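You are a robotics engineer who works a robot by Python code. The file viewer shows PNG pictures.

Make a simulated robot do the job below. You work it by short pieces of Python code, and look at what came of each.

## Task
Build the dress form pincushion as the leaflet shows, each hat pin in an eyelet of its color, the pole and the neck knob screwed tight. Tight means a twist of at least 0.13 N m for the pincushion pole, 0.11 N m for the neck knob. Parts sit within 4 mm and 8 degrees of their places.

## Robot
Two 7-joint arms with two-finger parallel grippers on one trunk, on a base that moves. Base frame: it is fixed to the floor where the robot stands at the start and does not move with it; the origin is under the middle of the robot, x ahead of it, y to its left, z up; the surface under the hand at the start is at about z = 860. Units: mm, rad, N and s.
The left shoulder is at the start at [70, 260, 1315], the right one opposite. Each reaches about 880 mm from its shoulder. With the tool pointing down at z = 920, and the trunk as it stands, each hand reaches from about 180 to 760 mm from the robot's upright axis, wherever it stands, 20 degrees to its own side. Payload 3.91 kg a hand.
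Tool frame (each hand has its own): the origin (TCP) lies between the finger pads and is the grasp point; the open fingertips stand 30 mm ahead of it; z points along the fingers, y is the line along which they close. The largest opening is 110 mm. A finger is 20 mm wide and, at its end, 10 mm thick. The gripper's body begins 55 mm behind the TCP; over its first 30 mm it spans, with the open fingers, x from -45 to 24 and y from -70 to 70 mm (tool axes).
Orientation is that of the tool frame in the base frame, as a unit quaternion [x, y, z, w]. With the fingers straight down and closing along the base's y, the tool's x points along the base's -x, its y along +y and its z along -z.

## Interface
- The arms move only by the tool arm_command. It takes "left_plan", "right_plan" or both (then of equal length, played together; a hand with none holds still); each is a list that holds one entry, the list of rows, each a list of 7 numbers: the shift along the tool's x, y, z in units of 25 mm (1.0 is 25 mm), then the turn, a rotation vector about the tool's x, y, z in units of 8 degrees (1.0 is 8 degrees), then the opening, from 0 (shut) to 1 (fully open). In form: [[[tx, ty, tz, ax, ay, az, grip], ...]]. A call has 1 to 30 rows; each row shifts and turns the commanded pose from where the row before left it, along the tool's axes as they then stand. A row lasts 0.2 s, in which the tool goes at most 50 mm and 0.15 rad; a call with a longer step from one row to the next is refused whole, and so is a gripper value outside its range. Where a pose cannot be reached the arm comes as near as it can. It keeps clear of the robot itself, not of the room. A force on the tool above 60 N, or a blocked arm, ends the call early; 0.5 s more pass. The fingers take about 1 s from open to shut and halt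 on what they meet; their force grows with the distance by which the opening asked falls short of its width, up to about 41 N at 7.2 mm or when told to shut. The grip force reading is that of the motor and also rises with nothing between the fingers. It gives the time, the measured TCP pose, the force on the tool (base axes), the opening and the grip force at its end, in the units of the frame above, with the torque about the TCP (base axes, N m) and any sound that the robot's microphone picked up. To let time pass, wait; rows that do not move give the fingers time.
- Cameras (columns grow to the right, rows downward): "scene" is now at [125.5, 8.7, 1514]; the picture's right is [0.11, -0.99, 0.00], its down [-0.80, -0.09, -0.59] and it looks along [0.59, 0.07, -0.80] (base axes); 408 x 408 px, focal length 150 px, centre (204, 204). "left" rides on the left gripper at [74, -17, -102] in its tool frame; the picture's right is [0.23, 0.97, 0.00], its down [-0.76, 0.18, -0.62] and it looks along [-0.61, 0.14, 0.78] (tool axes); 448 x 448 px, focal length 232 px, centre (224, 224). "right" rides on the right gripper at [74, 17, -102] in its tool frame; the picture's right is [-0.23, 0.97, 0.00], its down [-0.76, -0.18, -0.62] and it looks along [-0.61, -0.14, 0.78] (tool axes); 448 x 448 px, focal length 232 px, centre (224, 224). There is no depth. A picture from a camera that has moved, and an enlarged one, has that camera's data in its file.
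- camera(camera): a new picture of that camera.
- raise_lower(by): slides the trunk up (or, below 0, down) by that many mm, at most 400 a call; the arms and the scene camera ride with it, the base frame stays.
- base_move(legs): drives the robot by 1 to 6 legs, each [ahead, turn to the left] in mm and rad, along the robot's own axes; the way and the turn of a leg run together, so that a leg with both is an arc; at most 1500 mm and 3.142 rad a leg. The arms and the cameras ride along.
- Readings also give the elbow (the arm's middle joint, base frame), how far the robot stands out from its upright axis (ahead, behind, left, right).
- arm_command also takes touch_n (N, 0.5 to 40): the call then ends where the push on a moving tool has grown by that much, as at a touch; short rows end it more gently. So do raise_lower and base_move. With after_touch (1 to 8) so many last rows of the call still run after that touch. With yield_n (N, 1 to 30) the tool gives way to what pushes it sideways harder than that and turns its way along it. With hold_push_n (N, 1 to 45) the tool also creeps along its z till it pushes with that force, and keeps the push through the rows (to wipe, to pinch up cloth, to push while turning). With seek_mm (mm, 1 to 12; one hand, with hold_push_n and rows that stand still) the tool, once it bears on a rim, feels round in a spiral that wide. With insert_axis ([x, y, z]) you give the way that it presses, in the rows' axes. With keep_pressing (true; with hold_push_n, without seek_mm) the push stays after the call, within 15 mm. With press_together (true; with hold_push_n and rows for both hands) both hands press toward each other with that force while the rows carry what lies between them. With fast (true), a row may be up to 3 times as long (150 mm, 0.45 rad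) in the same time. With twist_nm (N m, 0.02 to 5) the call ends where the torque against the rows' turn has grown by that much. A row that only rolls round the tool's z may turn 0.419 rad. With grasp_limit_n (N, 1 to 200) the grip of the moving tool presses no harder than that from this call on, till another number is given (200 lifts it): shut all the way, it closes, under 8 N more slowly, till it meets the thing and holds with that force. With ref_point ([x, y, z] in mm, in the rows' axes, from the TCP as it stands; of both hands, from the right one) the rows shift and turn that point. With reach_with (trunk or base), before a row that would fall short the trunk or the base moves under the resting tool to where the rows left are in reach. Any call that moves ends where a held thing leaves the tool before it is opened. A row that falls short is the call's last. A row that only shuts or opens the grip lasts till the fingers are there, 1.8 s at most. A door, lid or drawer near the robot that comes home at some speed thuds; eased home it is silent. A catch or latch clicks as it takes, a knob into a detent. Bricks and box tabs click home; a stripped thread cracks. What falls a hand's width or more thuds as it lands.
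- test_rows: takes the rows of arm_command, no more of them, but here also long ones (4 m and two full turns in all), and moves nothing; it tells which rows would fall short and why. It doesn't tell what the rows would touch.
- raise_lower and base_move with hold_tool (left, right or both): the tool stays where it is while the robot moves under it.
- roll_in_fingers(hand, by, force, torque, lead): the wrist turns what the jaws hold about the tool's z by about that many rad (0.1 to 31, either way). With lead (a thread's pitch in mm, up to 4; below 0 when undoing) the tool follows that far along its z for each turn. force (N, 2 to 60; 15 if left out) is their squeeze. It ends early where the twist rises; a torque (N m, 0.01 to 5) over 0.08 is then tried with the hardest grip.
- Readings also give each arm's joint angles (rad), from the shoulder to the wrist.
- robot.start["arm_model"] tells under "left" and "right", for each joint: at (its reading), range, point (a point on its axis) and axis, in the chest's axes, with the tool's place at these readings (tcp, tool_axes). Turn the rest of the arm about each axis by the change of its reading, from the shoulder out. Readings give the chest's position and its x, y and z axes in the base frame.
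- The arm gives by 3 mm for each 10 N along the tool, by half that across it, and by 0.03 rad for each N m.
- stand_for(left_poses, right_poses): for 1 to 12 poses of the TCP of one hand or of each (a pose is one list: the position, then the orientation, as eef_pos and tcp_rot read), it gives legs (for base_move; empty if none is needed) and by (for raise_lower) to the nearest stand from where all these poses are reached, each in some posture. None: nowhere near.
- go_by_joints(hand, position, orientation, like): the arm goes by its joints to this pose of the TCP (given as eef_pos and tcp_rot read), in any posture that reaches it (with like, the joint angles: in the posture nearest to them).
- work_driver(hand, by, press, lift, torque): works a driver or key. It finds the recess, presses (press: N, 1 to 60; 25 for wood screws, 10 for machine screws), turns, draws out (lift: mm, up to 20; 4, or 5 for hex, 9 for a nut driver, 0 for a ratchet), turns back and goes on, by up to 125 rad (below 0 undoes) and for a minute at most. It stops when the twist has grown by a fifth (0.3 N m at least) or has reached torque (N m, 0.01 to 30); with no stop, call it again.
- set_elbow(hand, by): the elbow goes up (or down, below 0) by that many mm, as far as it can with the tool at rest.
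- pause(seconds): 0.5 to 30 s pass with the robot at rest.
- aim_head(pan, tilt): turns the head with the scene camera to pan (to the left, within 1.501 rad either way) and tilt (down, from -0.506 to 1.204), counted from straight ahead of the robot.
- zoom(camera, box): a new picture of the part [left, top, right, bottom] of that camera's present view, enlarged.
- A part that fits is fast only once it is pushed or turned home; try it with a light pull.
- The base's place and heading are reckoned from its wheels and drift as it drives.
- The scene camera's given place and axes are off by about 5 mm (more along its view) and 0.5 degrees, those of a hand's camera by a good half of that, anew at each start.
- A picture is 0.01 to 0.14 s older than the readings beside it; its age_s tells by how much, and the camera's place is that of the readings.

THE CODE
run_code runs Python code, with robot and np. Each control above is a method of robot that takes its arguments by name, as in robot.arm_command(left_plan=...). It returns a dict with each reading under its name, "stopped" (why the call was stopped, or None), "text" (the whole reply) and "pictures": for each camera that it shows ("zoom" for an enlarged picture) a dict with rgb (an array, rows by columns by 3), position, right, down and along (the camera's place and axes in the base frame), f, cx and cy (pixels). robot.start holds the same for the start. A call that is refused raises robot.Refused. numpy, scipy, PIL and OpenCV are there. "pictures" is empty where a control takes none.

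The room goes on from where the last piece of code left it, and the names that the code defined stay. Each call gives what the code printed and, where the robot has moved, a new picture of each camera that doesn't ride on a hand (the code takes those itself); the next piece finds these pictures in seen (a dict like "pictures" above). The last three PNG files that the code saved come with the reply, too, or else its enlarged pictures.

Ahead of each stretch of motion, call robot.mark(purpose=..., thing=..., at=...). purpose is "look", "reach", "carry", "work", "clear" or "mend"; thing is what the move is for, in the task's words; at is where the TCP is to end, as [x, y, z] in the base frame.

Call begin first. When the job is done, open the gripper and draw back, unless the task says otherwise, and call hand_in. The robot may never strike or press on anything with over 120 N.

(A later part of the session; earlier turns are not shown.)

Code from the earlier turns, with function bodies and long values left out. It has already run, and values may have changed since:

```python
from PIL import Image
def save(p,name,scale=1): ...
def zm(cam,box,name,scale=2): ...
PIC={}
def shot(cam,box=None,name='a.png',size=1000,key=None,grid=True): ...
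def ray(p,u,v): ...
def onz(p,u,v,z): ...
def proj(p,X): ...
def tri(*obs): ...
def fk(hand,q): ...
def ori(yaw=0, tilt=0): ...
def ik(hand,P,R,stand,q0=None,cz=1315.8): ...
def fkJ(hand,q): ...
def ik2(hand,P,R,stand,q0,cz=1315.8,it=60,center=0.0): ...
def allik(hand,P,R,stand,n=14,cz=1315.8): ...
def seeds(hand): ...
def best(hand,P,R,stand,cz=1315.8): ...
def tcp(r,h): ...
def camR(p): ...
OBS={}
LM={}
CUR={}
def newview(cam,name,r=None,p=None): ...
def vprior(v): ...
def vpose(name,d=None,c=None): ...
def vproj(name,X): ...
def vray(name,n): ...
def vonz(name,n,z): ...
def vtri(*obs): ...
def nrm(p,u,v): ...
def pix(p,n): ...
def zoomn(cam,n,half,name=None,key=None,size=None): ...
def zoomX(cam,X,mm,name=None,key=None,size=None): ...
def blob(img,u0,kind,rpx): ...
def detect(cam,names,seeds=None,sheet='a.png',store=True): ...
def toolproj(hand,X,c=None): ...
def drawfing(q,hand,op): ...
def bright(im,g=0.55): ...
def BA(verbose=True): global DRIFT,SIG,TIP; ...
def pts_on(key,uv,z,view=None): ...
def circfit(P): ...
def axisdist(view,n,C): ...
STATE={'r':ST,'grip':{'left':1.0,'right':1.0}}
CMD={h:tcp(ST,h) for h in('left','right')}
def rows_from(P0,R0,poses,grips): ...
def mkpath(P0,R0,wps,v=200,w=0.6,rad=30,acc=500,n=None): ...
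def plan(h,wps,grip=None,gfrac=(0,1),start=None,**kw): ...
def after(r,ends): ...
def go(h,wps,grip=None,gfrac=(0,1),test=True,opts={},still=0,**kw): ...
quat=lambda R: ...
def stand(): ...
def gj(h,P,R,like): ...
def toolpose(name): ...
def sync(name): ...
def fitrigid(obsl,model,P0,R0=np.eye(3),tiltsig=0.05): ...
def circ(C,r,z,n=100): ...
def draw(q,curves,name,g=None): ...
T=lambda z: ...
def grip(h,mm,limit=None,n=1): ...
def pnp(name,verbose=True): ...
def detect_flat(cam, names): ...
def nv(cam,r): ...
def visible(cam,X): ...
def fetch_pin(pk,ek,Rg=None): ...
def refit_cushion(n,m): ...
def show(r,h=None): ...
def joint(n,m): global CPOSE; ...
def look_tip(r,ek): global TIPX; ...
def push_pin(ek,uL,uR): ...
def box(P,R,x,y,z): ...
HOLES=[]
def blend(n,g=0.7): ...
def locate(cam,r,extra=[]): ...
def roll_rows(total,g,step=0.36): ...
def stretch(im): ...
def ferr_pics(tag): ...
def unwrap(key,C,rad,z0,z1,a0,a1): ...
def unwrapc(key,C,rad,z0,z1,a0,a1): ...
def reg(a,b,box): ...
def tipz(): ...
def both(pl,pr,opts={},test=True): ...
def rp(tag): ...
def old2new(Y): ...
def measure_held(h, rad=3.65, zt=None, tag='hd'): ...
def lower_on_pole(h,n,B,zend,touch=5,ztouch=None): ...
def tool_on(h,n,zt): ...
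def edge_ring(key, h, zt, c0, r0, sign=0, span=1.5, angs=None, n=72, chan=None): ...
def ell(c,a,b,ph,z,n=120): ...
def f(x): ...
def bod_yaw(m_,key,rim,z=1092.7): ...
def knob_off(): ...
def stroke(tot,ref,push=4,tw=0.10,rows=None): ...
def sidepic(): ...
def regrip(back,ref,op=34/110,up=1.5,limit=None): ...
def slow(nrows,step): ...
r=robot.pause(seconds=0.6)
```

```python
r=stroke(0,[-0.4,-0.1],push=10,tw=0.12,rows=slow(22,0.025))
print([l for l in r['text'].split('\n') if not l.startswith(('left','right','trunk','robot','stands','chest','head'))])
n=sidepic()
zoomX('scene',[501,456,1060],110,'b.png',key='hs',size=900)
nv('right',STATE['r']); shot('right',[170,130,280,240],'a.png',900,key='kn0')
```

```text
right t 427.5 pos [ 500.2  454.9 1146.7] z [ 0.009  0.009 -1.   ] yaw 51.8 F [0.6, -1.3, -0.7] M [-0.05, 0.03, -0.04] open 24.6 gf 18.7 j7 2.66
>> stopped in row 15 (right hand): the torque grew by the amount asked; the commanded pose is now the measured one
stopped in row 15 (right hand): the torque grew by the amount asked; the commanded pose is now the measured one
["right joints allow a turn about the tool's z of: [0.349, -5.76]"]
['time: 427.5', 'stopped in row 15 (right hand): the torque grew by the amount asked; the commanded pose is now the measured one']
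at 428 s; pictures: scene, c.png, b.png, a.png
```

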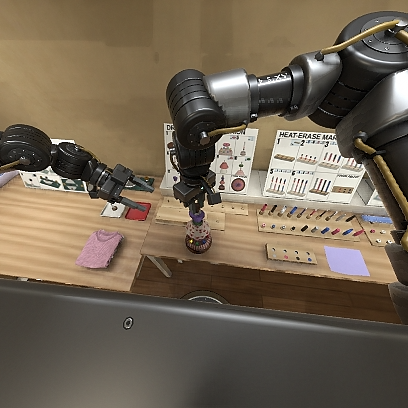

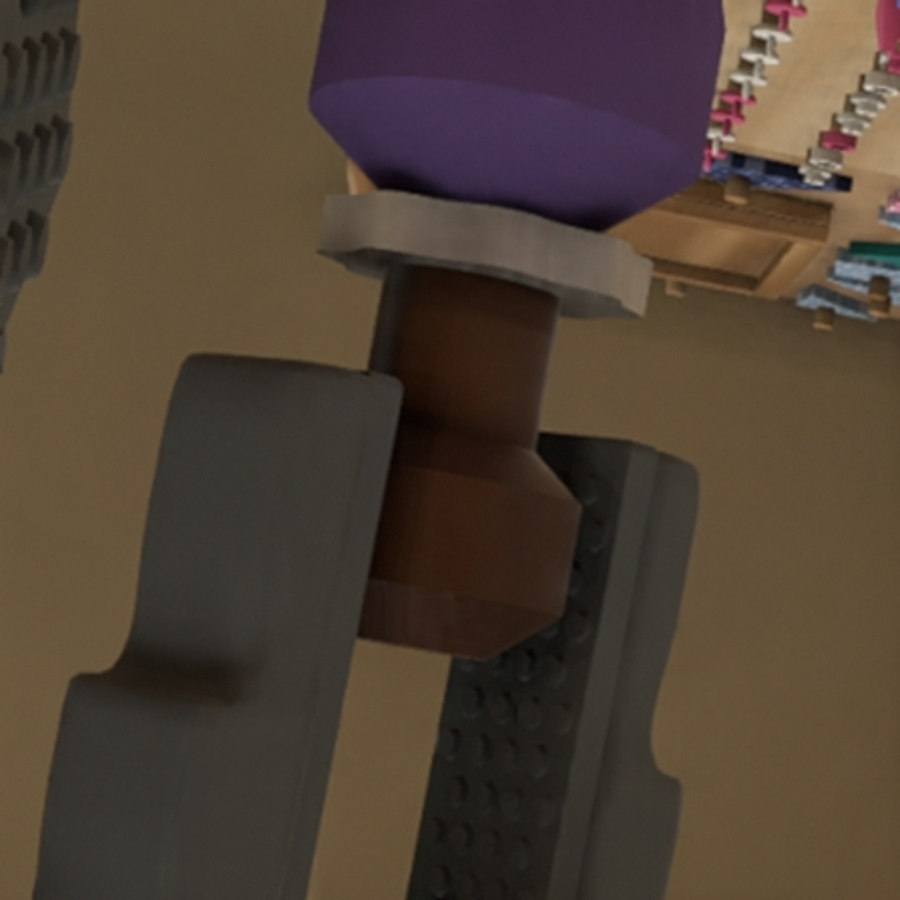

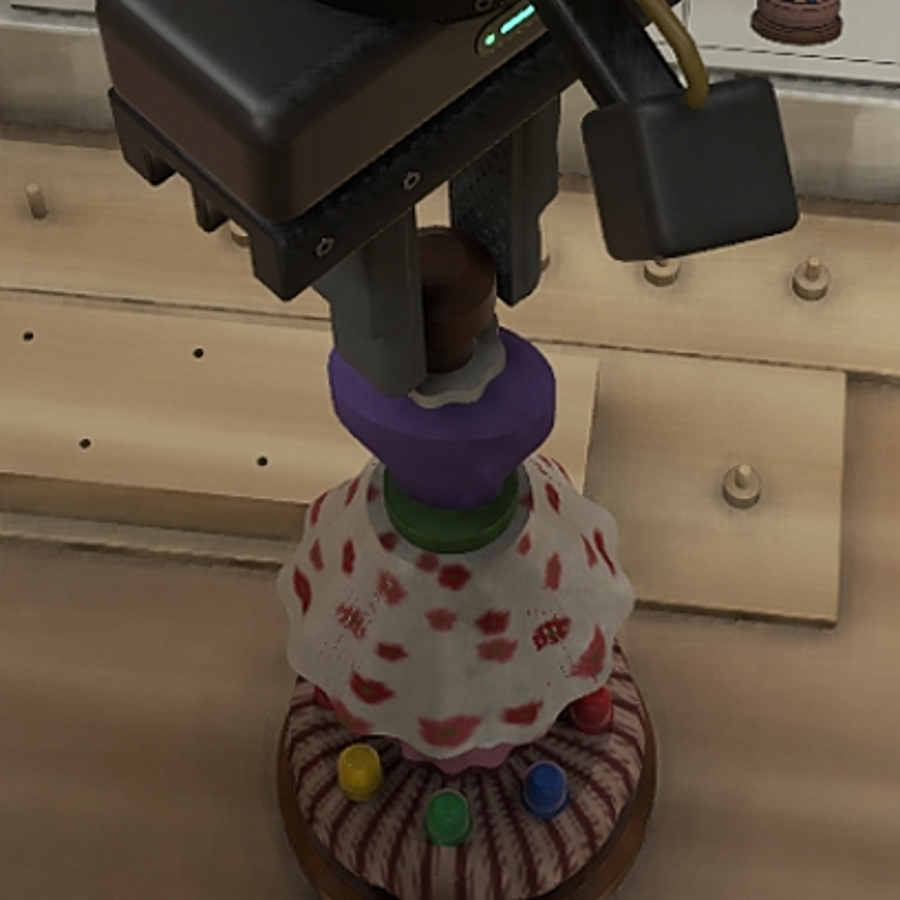

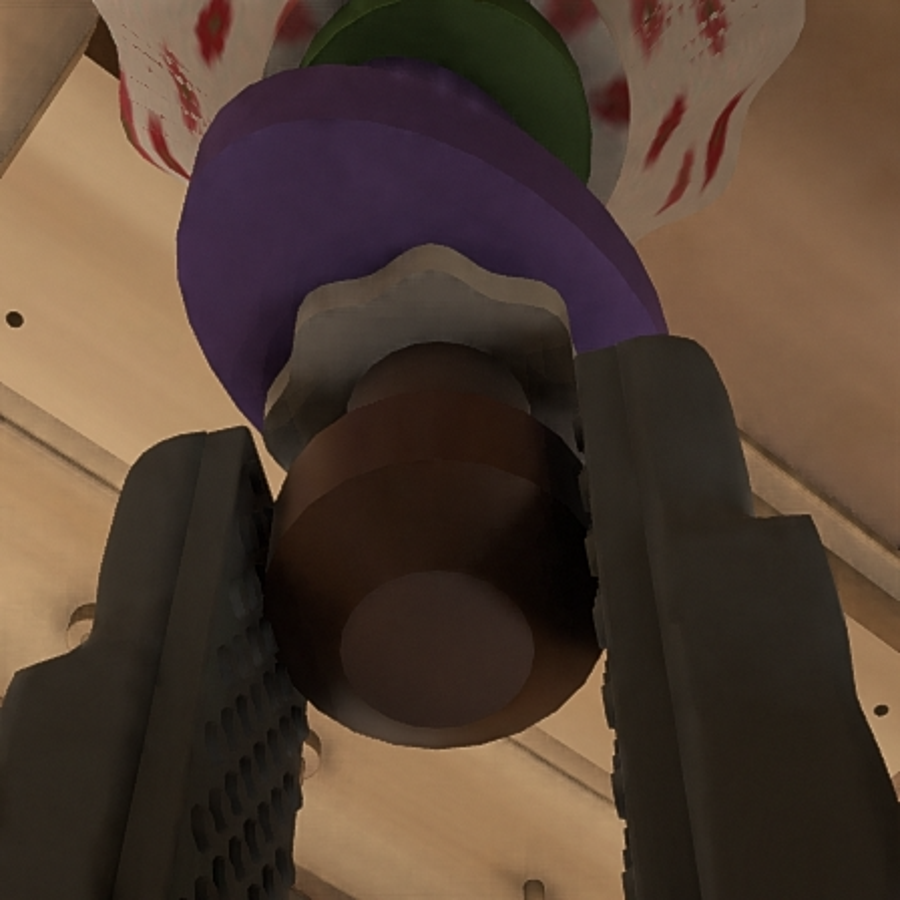

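```python
m=locate('right',STATE['r']); m=CUR['right']; print(OBS[m].keys())
shot('right',[170,130,280,240],'a.png',900,key='kn0'); PIC['kn0']['view']=m
rim=[(178,250),(187,193),(225,143),(300,120),(400,130),(500,166),(580,220),(632,272),(660,322),(195,325),(230,385)]
for z in [1091.5,1092.3,1093]:
    print(z,bod_yaw(m,'kn0',rim,z))
c,yw,_=bod_yaw(m,'kn0',rim,1092.3)
draw(PIC['kn0'],[ell(c,26.7,17.5,np.radians(yw),1092.3)],'a.png',0.6)
```

```text
R188 1 rms 0.01 max 0.01 d [-0.06  0.07  0.   -0.03 -0.02 -0.01]
dict_keys(['hpB1'])
1091.5 (array([500.364, 456.341]), np.float64(-1.8069110010985836), np.float64(0.41463516587019633))
1092.3 (array([500.136, 456.25 ]), np.float64(-2.304859979017177), np.float64(0.4346032599410672))
1093 (array([499.937, 456.17 ]), np.float64(-2.7394135795793964), np.float64(0.45169521009301583))
at 428 s; pictures: a.png
```

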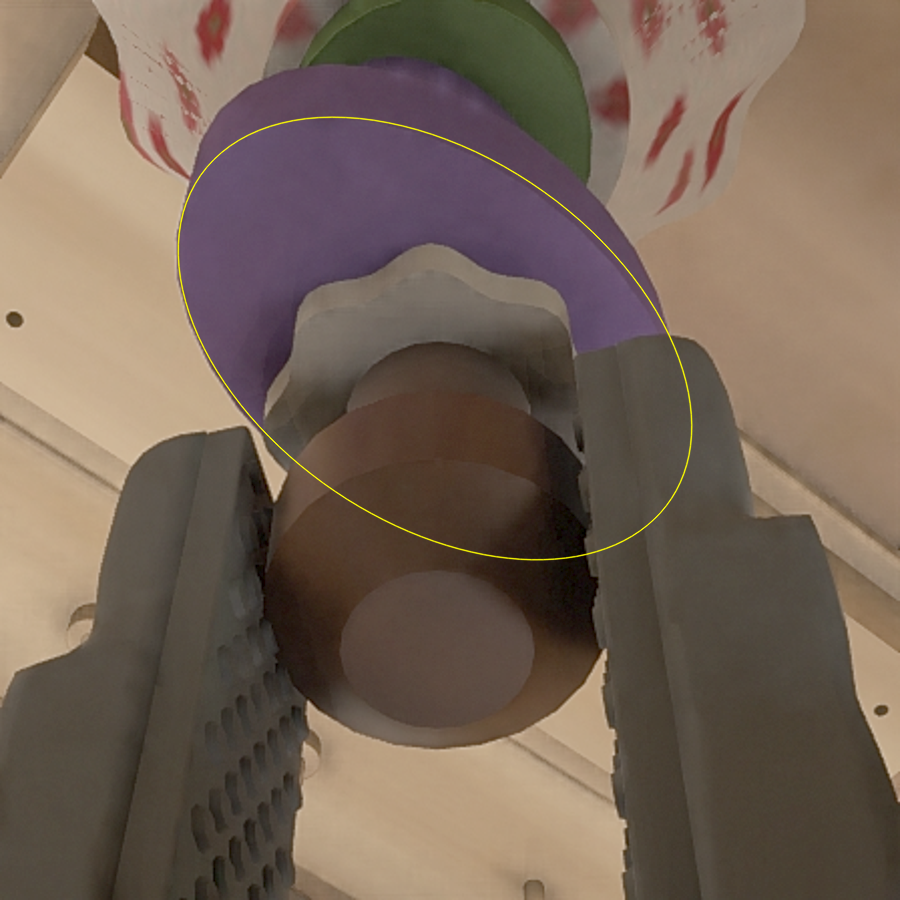

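```python
y0=np.degrees(np.arctan2(*tcp(STATE['r'],'right')[1][[0,1],1][::1]*[-1,1]))
r=stroke(0,[-0.4,-0.1],push=10,tw=0.17,rows=slow(22,0.012))
print(y0,[l for l in r['text'].split('\n') if not l.startswith(('left','right','trunk','robot','stands','chest','head'))])
n=sidepic()
zoomX('scene',[501,456,1060],110,'b.png',key='hs',size=900)
nv('right',STATE['r']); shot('right',[170,130,280,240],'a.png',900,key='kn0')
```

```text
right t 433.4 pos [ 499.9  456.1 1146.5] z [ 0.009  0.01  -1.   ] yaw 41.9 F [0.8, -0.3, 0.3] M [-0.05, -0.08, -0.02] open 24.6 gf 18.9 j7 2.827
>> stopped in row 16 (right hand): the torque grew by the amount asked; the commanded pose is now the measured one
stopped in row 16 (right hand): the torque grew by the amount asked; the commanded pose is now the measured one
["right joints allow a turn about the tool's z of: [0.175, -5.934]"]
51.79770817087352 ['time: 433.4', 'stopped in row 16 (right hand): the torque grew by the amount asked; the commanded pose is now the measured one']
at 433 s; pictures: scene, c.png, b.png, a.png
```

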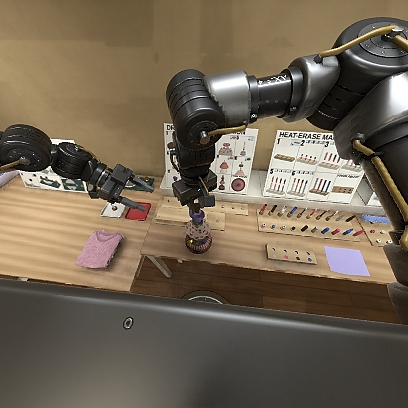

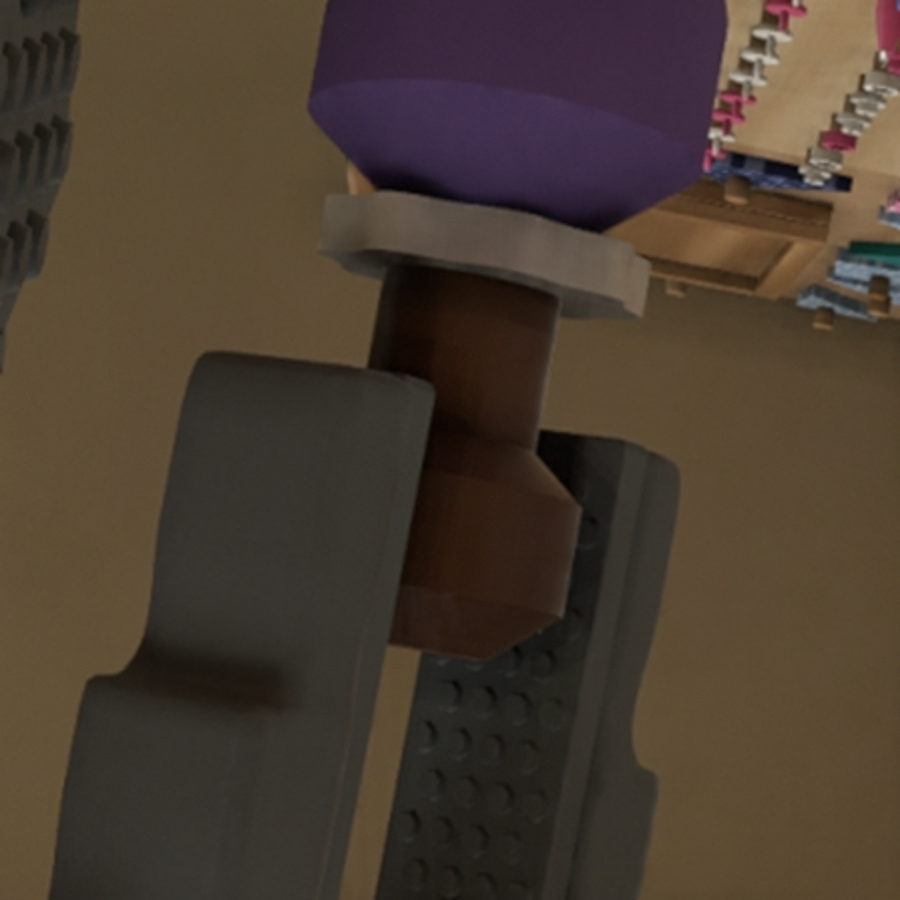

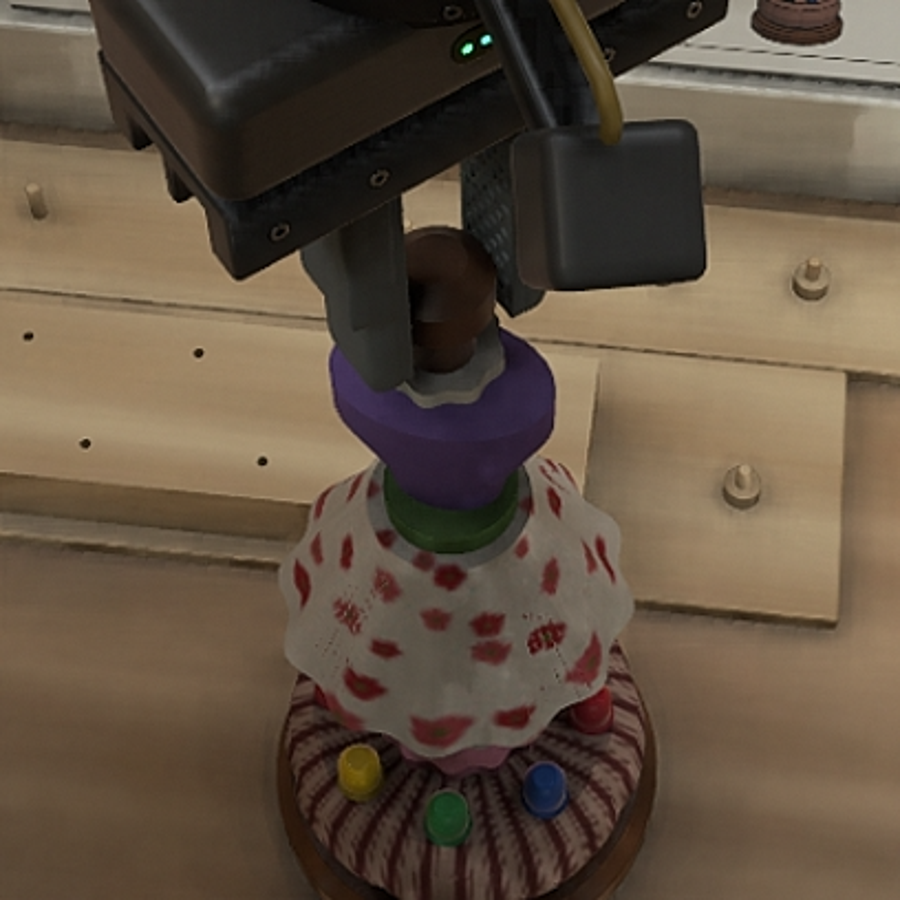

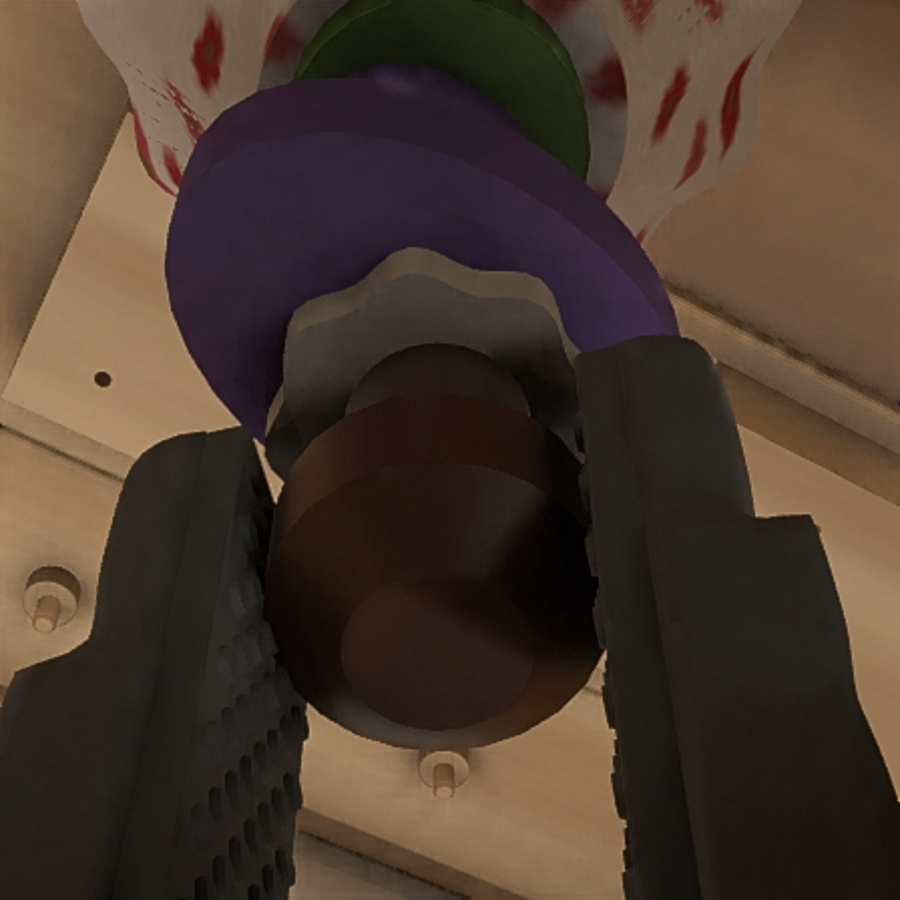

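```python
m=locate('right',STATE['r']); m=CUR['right']; print(OBS[m].keys())
shot('right',[170,130,280,240],'a.png',900,key='kn0'); PIC['kn0']['view']=m
rim=[(166,262),(176,205),(215,157),(300,132),(400,140),(500,174),(590,229),(645,282),(672,322),(180,335),(220,398)]
for z in [1091,1092,1093]:
    print(z,bod_yaw(m,'kn0',rim,z))
n=nv('left',STATE['r']); detect_flat('left',HOLES); pnp(n)
q=zoomX('left',[501,456,900],85,None,key='t',size=900)
Image.fromarray(np.hstack([bright(PIC['base_before']['rgb'],0.6),bright(q['rgb'],0.6)])).save('b.png')
for a,b in [('tR1','tR2'),('tG1','tG2'),('tY1','tY2'),('tB1','tB2')]:
    d=LM[b]-LM[a]; print(a,np.degrees(np.arctan2(d[1],d[0]))%45)
zoomX('scene',[501,456,1095],45,'c.png',key='hs',size=900)
```

```text
R191 1 rms 0.02 max 0.02 d [-0.32 -0.02  0.09  0.01 -0.17 -0.01]
dict_keys(['hpG2'])
1091 (array([500.806, 456.258]), np.float64(-4.006912698510682), np.float64(0.33152613935061437))
1092 (array([500.487, 456.208]), np.float64(-4.6451590467292165), np.float64(0.32956931338147344))
1093 (array([500.17 , 456.157]), np.float64(-5.281315395167502), np.float64(0.32925018284693186))
L192 4 rms 0.06 max 0.08 d [ 0.04 -0.3  -0.91  0.16  0.03 -0.  ]
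tR1 1.7558211880667045
tG1 1.6050697070294007
tY1 1.4005080588840144
tB1 1.7151374496804408
at 433 s; pictures: a.png, b.png, c.png
```

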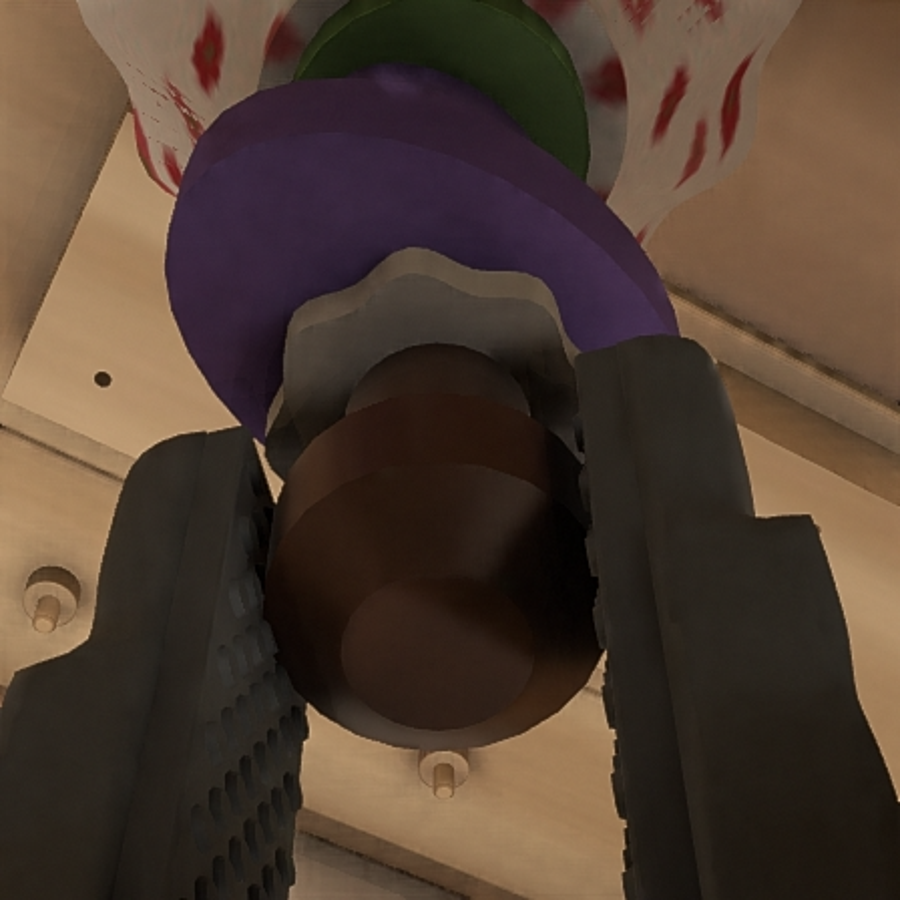

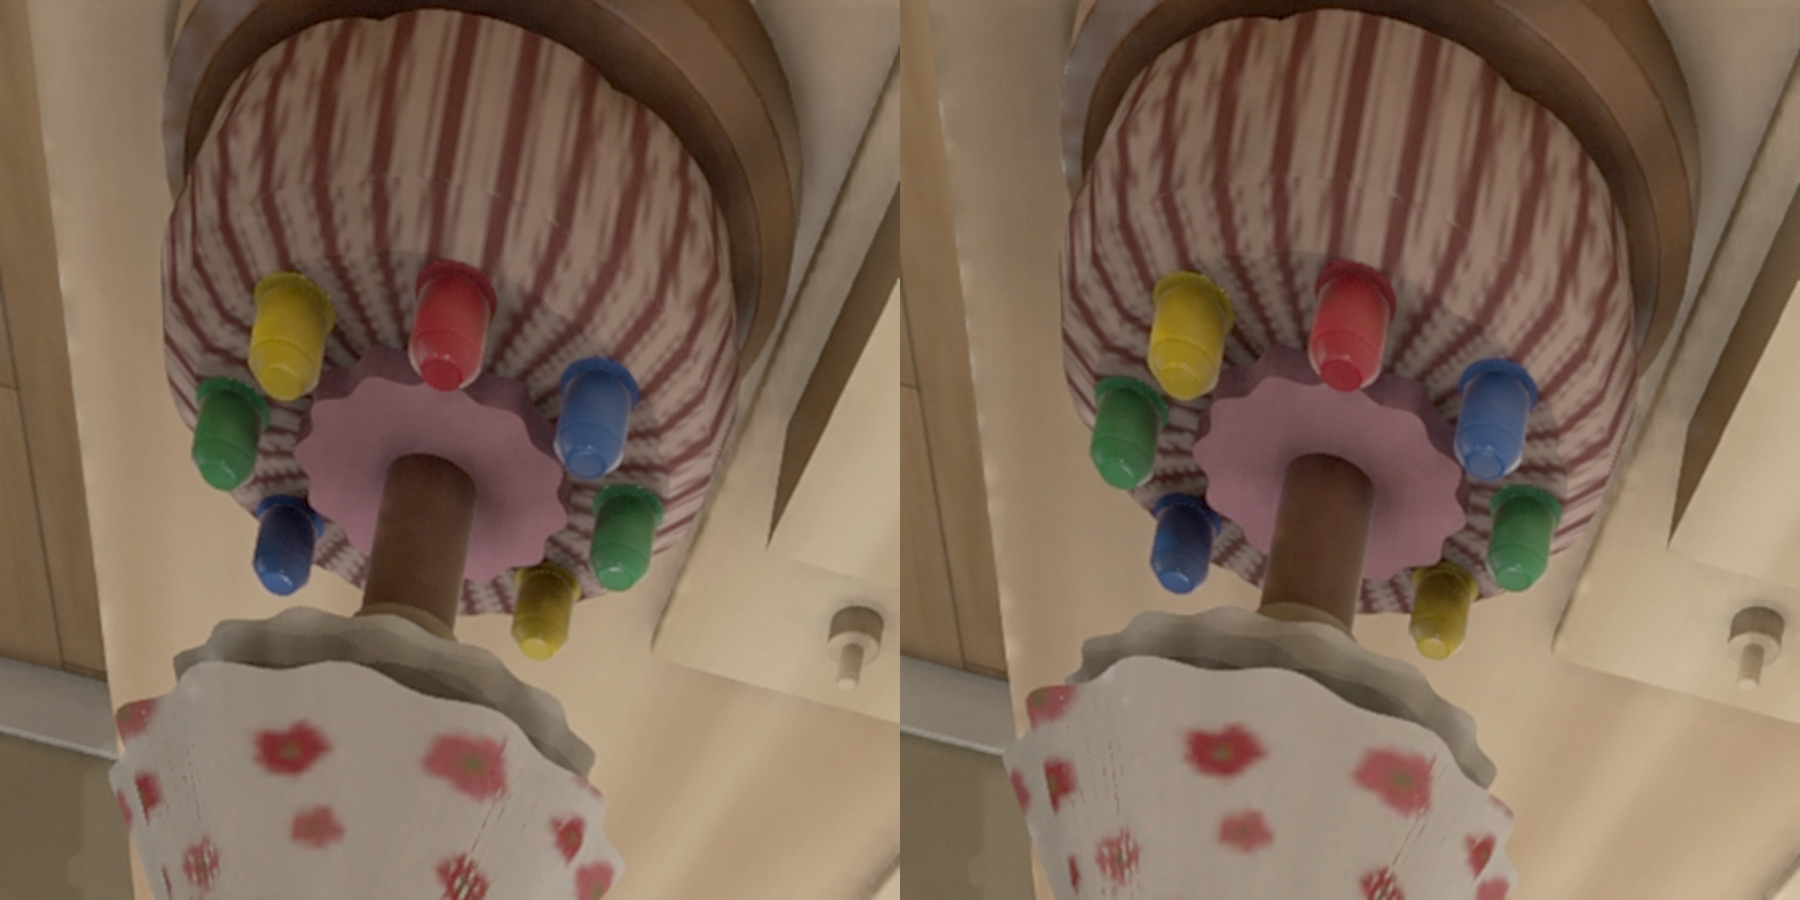

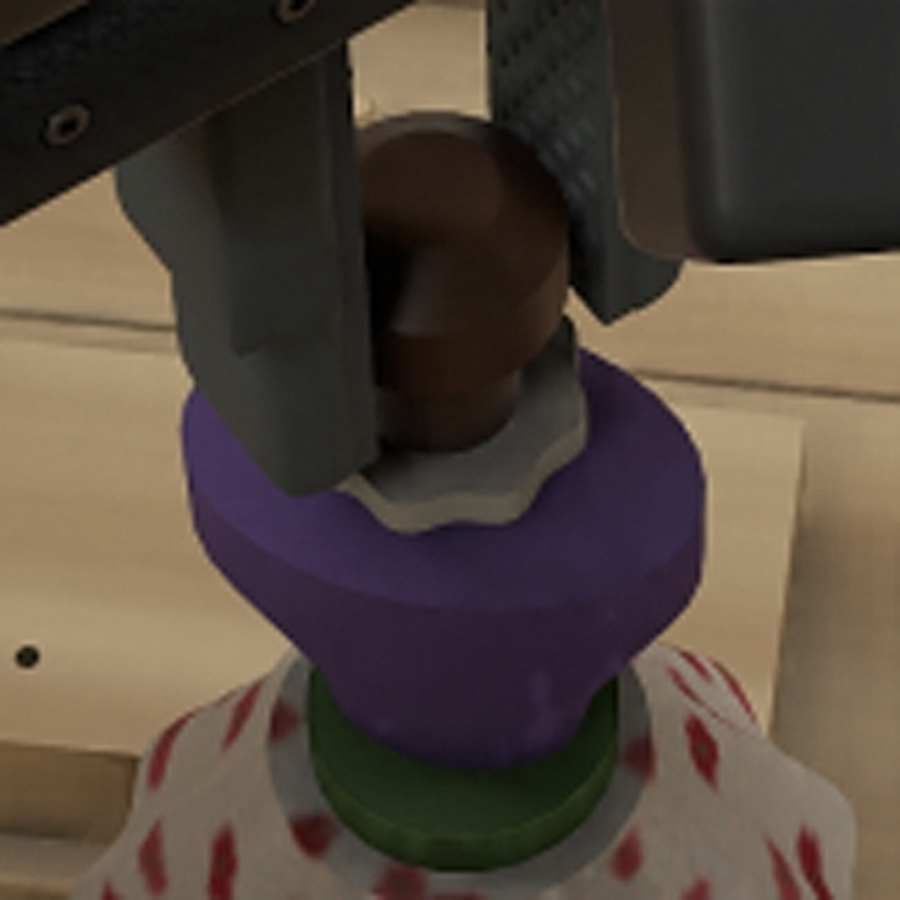

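```python
robot.mark(purpose='clear',thing='neck knob',at=[501,456,1200])
r=grip('right',48)
P0=CMD['right'][0].copy()
r=go('right',[(np.array([P0[0],P0[1],1200.]),ori(48))],v=100,grip=60/110)
m=locate('right',r); m=CUR['right']; print(OBS[m].keys(),toolpose(m)[0])
zoomX('right',[501,456,1092],38,'a.png',key='topB',size=1000)
zoomX('right',[501,456,930],80,'b.png',key='topP',size=1000)
n=nv('left',r); detect_flat('left',HOLES); pnp(n)
q=zoomX('left',[501,456,1030],170,None,key='side',size=1000)
Image.fromarray(bright(q['rgb'],0.65)[::-1,::-1]).save('c.png')
```

```text
right t 434.5 pos [ 501.6  456.5 1144.8] z [ 0.009  0.01  -1.   ] yaw 41.9 F [-0.9, 0.6, -0.8] M [0.0, 0.02, 0.01] open 47.7 gf 0.0 j7 2.82
right t 435.7 pos [ 501.3  457.3 1199.6] z [ 0.003 -0.001 -1.   ] yaw 48.2 F [0.2, 0.7, 0.3] M [-0.03, -0.02, 0.02] open 59.3 gf 0.1 j7 2.724
R193 5 rms 0.08 max 0.12 d [-0.14 -0.34  0.1   0.11 -0.09  0.07]
dict_keys(['hpR2', 'hpB1', 'hpY1', 'hpB2', 'hpY2']) [ 501.759  457.638 1198.671]
L194 4 rms 0.04 max 0.06 d [ 0.15 -0.47 -0.77  0.22  0.05 -0.  ]
at 436 s; pictures: scene, a.png, b.png, c.png
```

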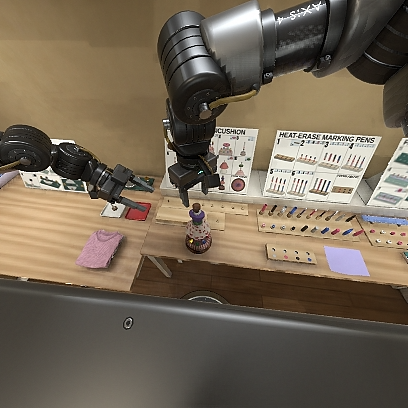

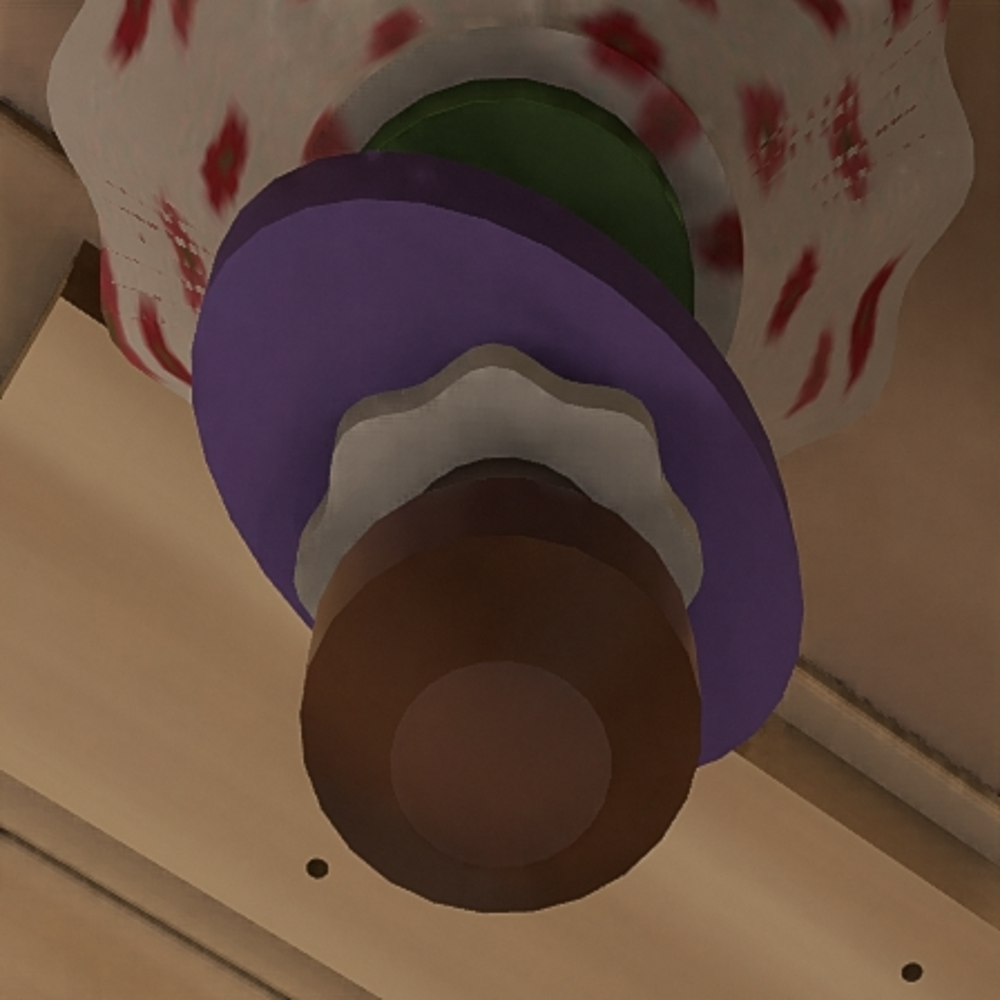

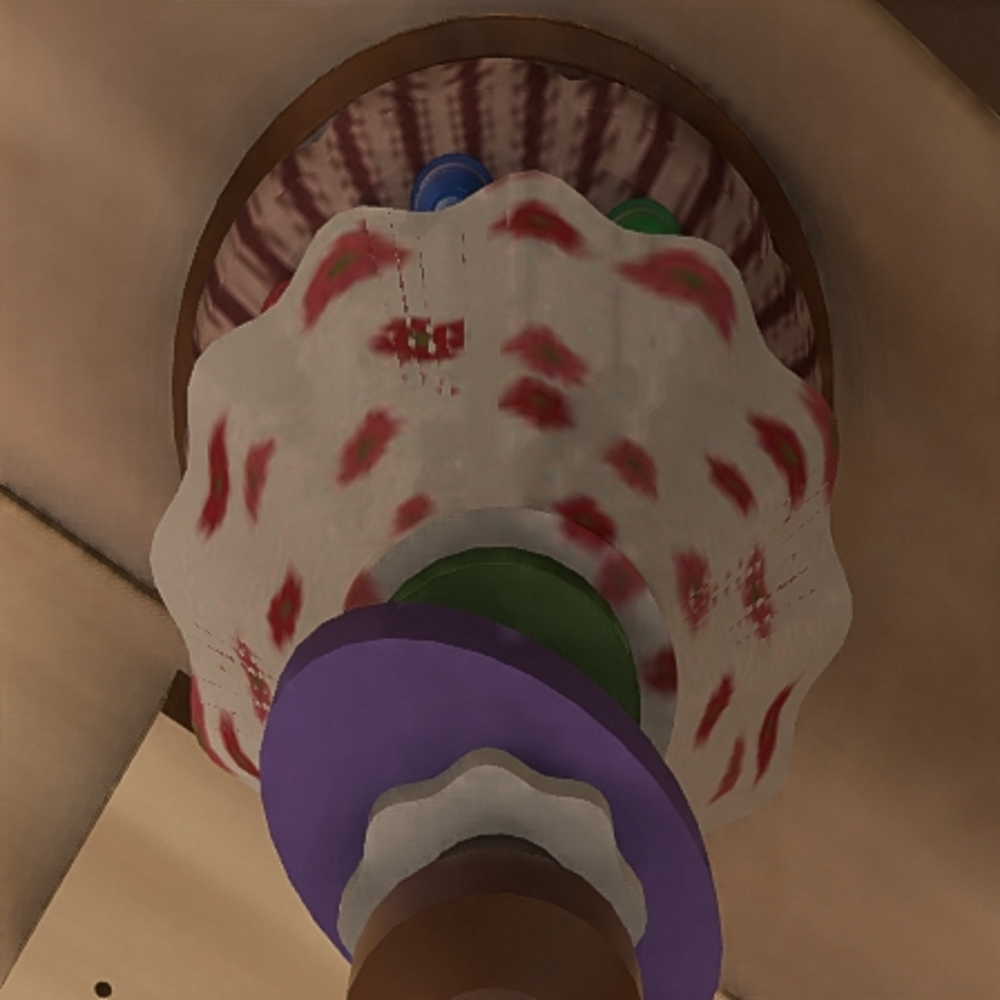

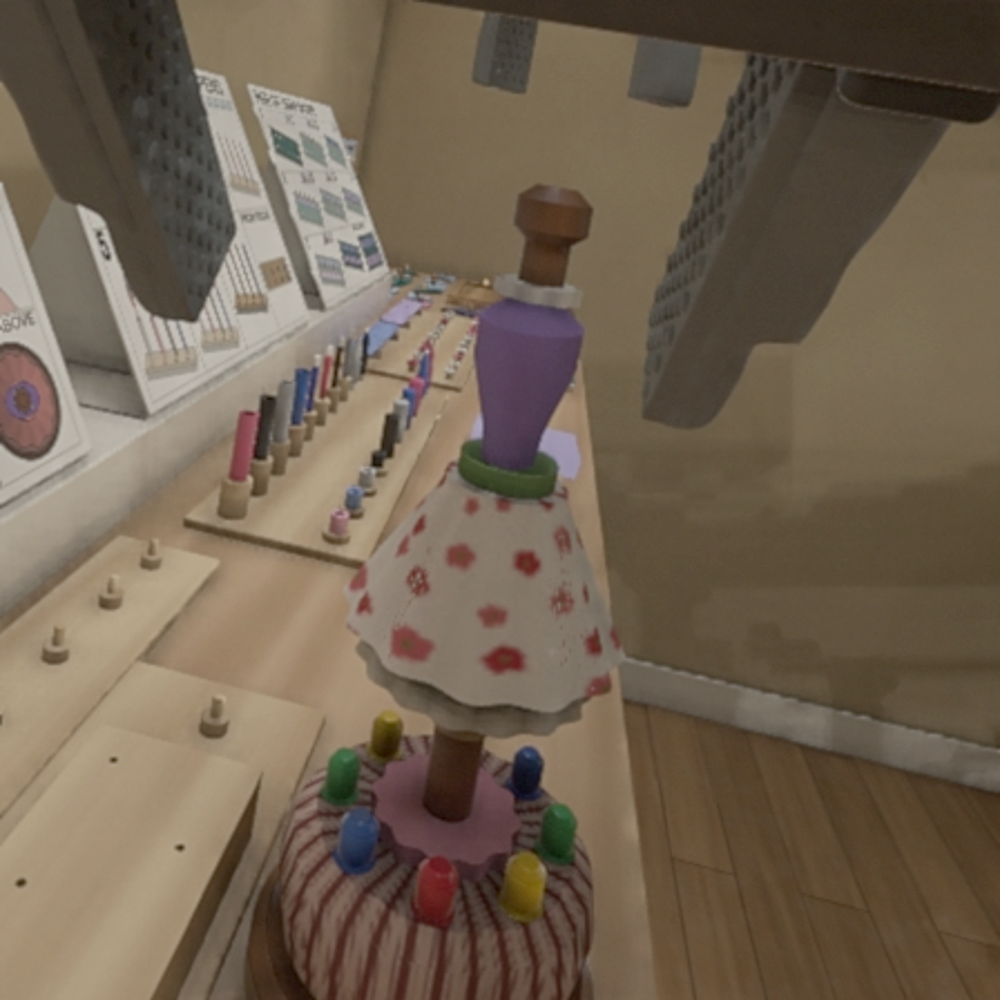

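```python
rim=[(192,370),(208,288),(262,222),(355,199),(470,214),(580,268),(680,346),(757,445),(795,550),(803,610),(790,685),(735,748),(700,765),(215,482),(265,572),(310,625)]
for z in [1091,1092,1093]: print(z,bod_yaw(m,'topB',rim,z))
print('knob top',circfit(pts_on('topB',[(390,765),(500,660),(611,763),(500,867)],1137.5)))
P=pts_on('topB',[(494,366),(645,425),(703,570),(345,432),(294,585)],1105.2)[:,:2]; c=circfit(P); print('collar',c,(np.degrees(np.arctan2(*(P-c[0]).T[::-1]))+22.5)%45-22.5)
q=zoomX('left',[501,456,925],55,None,key='pinsL',size=1100)
Image.fromarray(bright(q['rgb'],0.6)).save('a.png')
s=nv('scene',STATE['r'])
zoomX('scene',[501,456,1000],130,'b.png',key='fin',size=1000)
```

```text
1091 (array([501.459, 456.8  ]), np.float64(-6.6164600243852565), np.float64(0.5608400673798064))
1092 (array([501.195, 456.621]), np.float64(-6.905916737280916), np.float64(0.4683127170210648))
1093 (array([500.933, 456.444]), np.float64(-7.2133372785026495), np.float64(0.37660958359880636))
knob top (array([501.116, 456.523]), np.float64(7.015320390385844), np.float64(0.017733124125324906))
collar (array([501.53 , 456.338]), np.float64(14.839103058788002), np.float64(0.05942552576617999)) [-9.263 -8.983 -8.834 -8.965 -7.181]
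at 436 s; pictures: a.png, b.png
```

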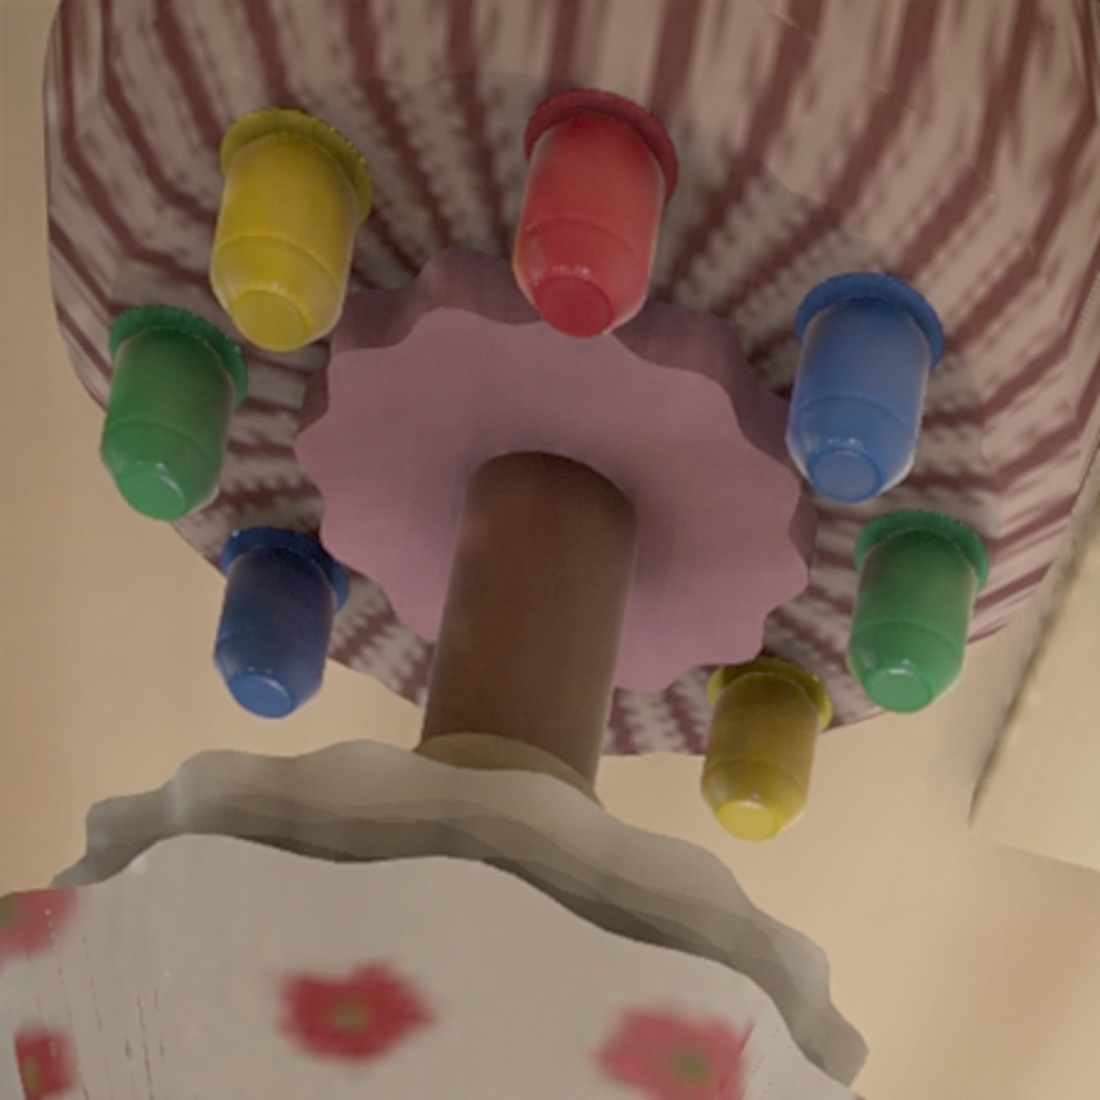

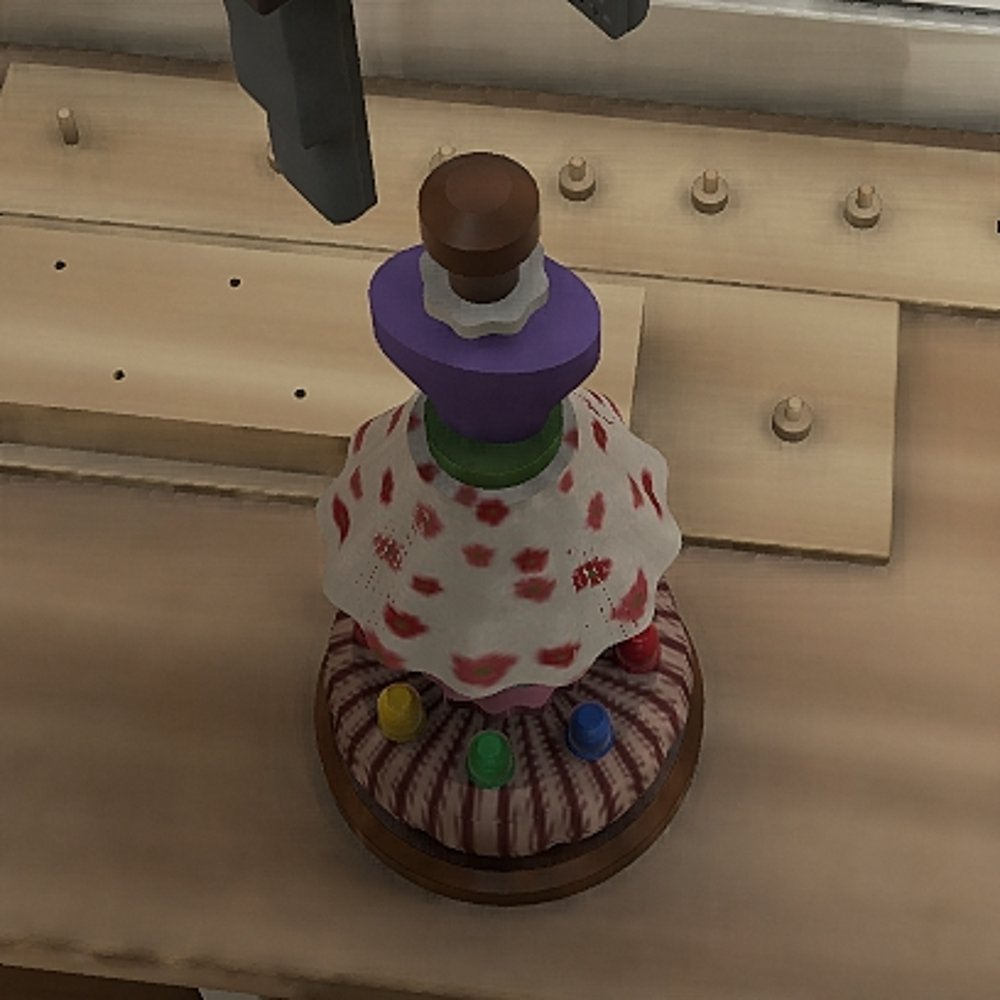

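```python
tops=[(574,305),(270,320),(153,491),(260,694),(750,820),(901,690),(844,475)]
for z in [930,931,932]:
    P=pts_on('pinsL',tops,z)[:,:2]; c=circfit(P); print(z,c,((np.degrees(np.arctan2(*(P-c[0]).T[::-1]))+22.5)%45-22.5).mean())
robot.mark(purpose='mend',thing='purple bodice',at=[501.2,456.5,1106])
blend(m,0.8)
Rm_=ori(83)
r=go('right',[(np.array([501.2,456.5,1150.]),ori(78)),(np.array([501.2,456.5,1106.]),Rm_)],v=90,grip=48/110,gfrac=(0.5,1))
m=locate('right',r); m=CUR['right']; Pa,Ra=toolpose(m); print(OBS[m].keys(),Pa,(np.array([501.2,456.5,1092])-Pa)@Ra)
shot('right',[150,110,300,260],'a.png',900,key='kn0')
n=nv('left',r); detect_flat('left',HOLES); pnp(n)
zoomX('left',[501,456,1100],65,'c.png',key='hl',size=900)
```

```text
930 (array([500.07 , 456.226]), np.float64(37.9109109871407), np.float64(0.17992689420104568)) 0.7332222526997002
931 (array([500.077, 457.663]), np.float64(37.733686285952345), np.float64(0.17908577777436108)) 0.733222252699853
932 (array([500.084, 459.1  ]), np.float64(37.55646158476415), np.float64(0.17824466134919703)) 0.7332222526995693
right t 438.1 pos [ 501.3  454.9 1106.1] z [ 0.005 -0.006 -1.   ] yaw 82.9 F [0.0, 0.2, 0.3] M [0.02, -0.02, 0.02] open 47.6 gf 0.0 j7 2.175
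R196 3 rms 0.06 max 0.07 d [ 0.33 -0.39 -0.16  0.12  0.1   0.04]
dict_keys(['hpR1', 'hpB1', 'hpY1']) [ 501.367  455.396 1105.344] [-1.152  0.381 13.336]
L197 4 rms 0.04 max 0.06 d [ 0.14 -0.48 -0.76  0.22  0.06  0.  ]
at 438 s; pictures: scene, a.png, c.png
```

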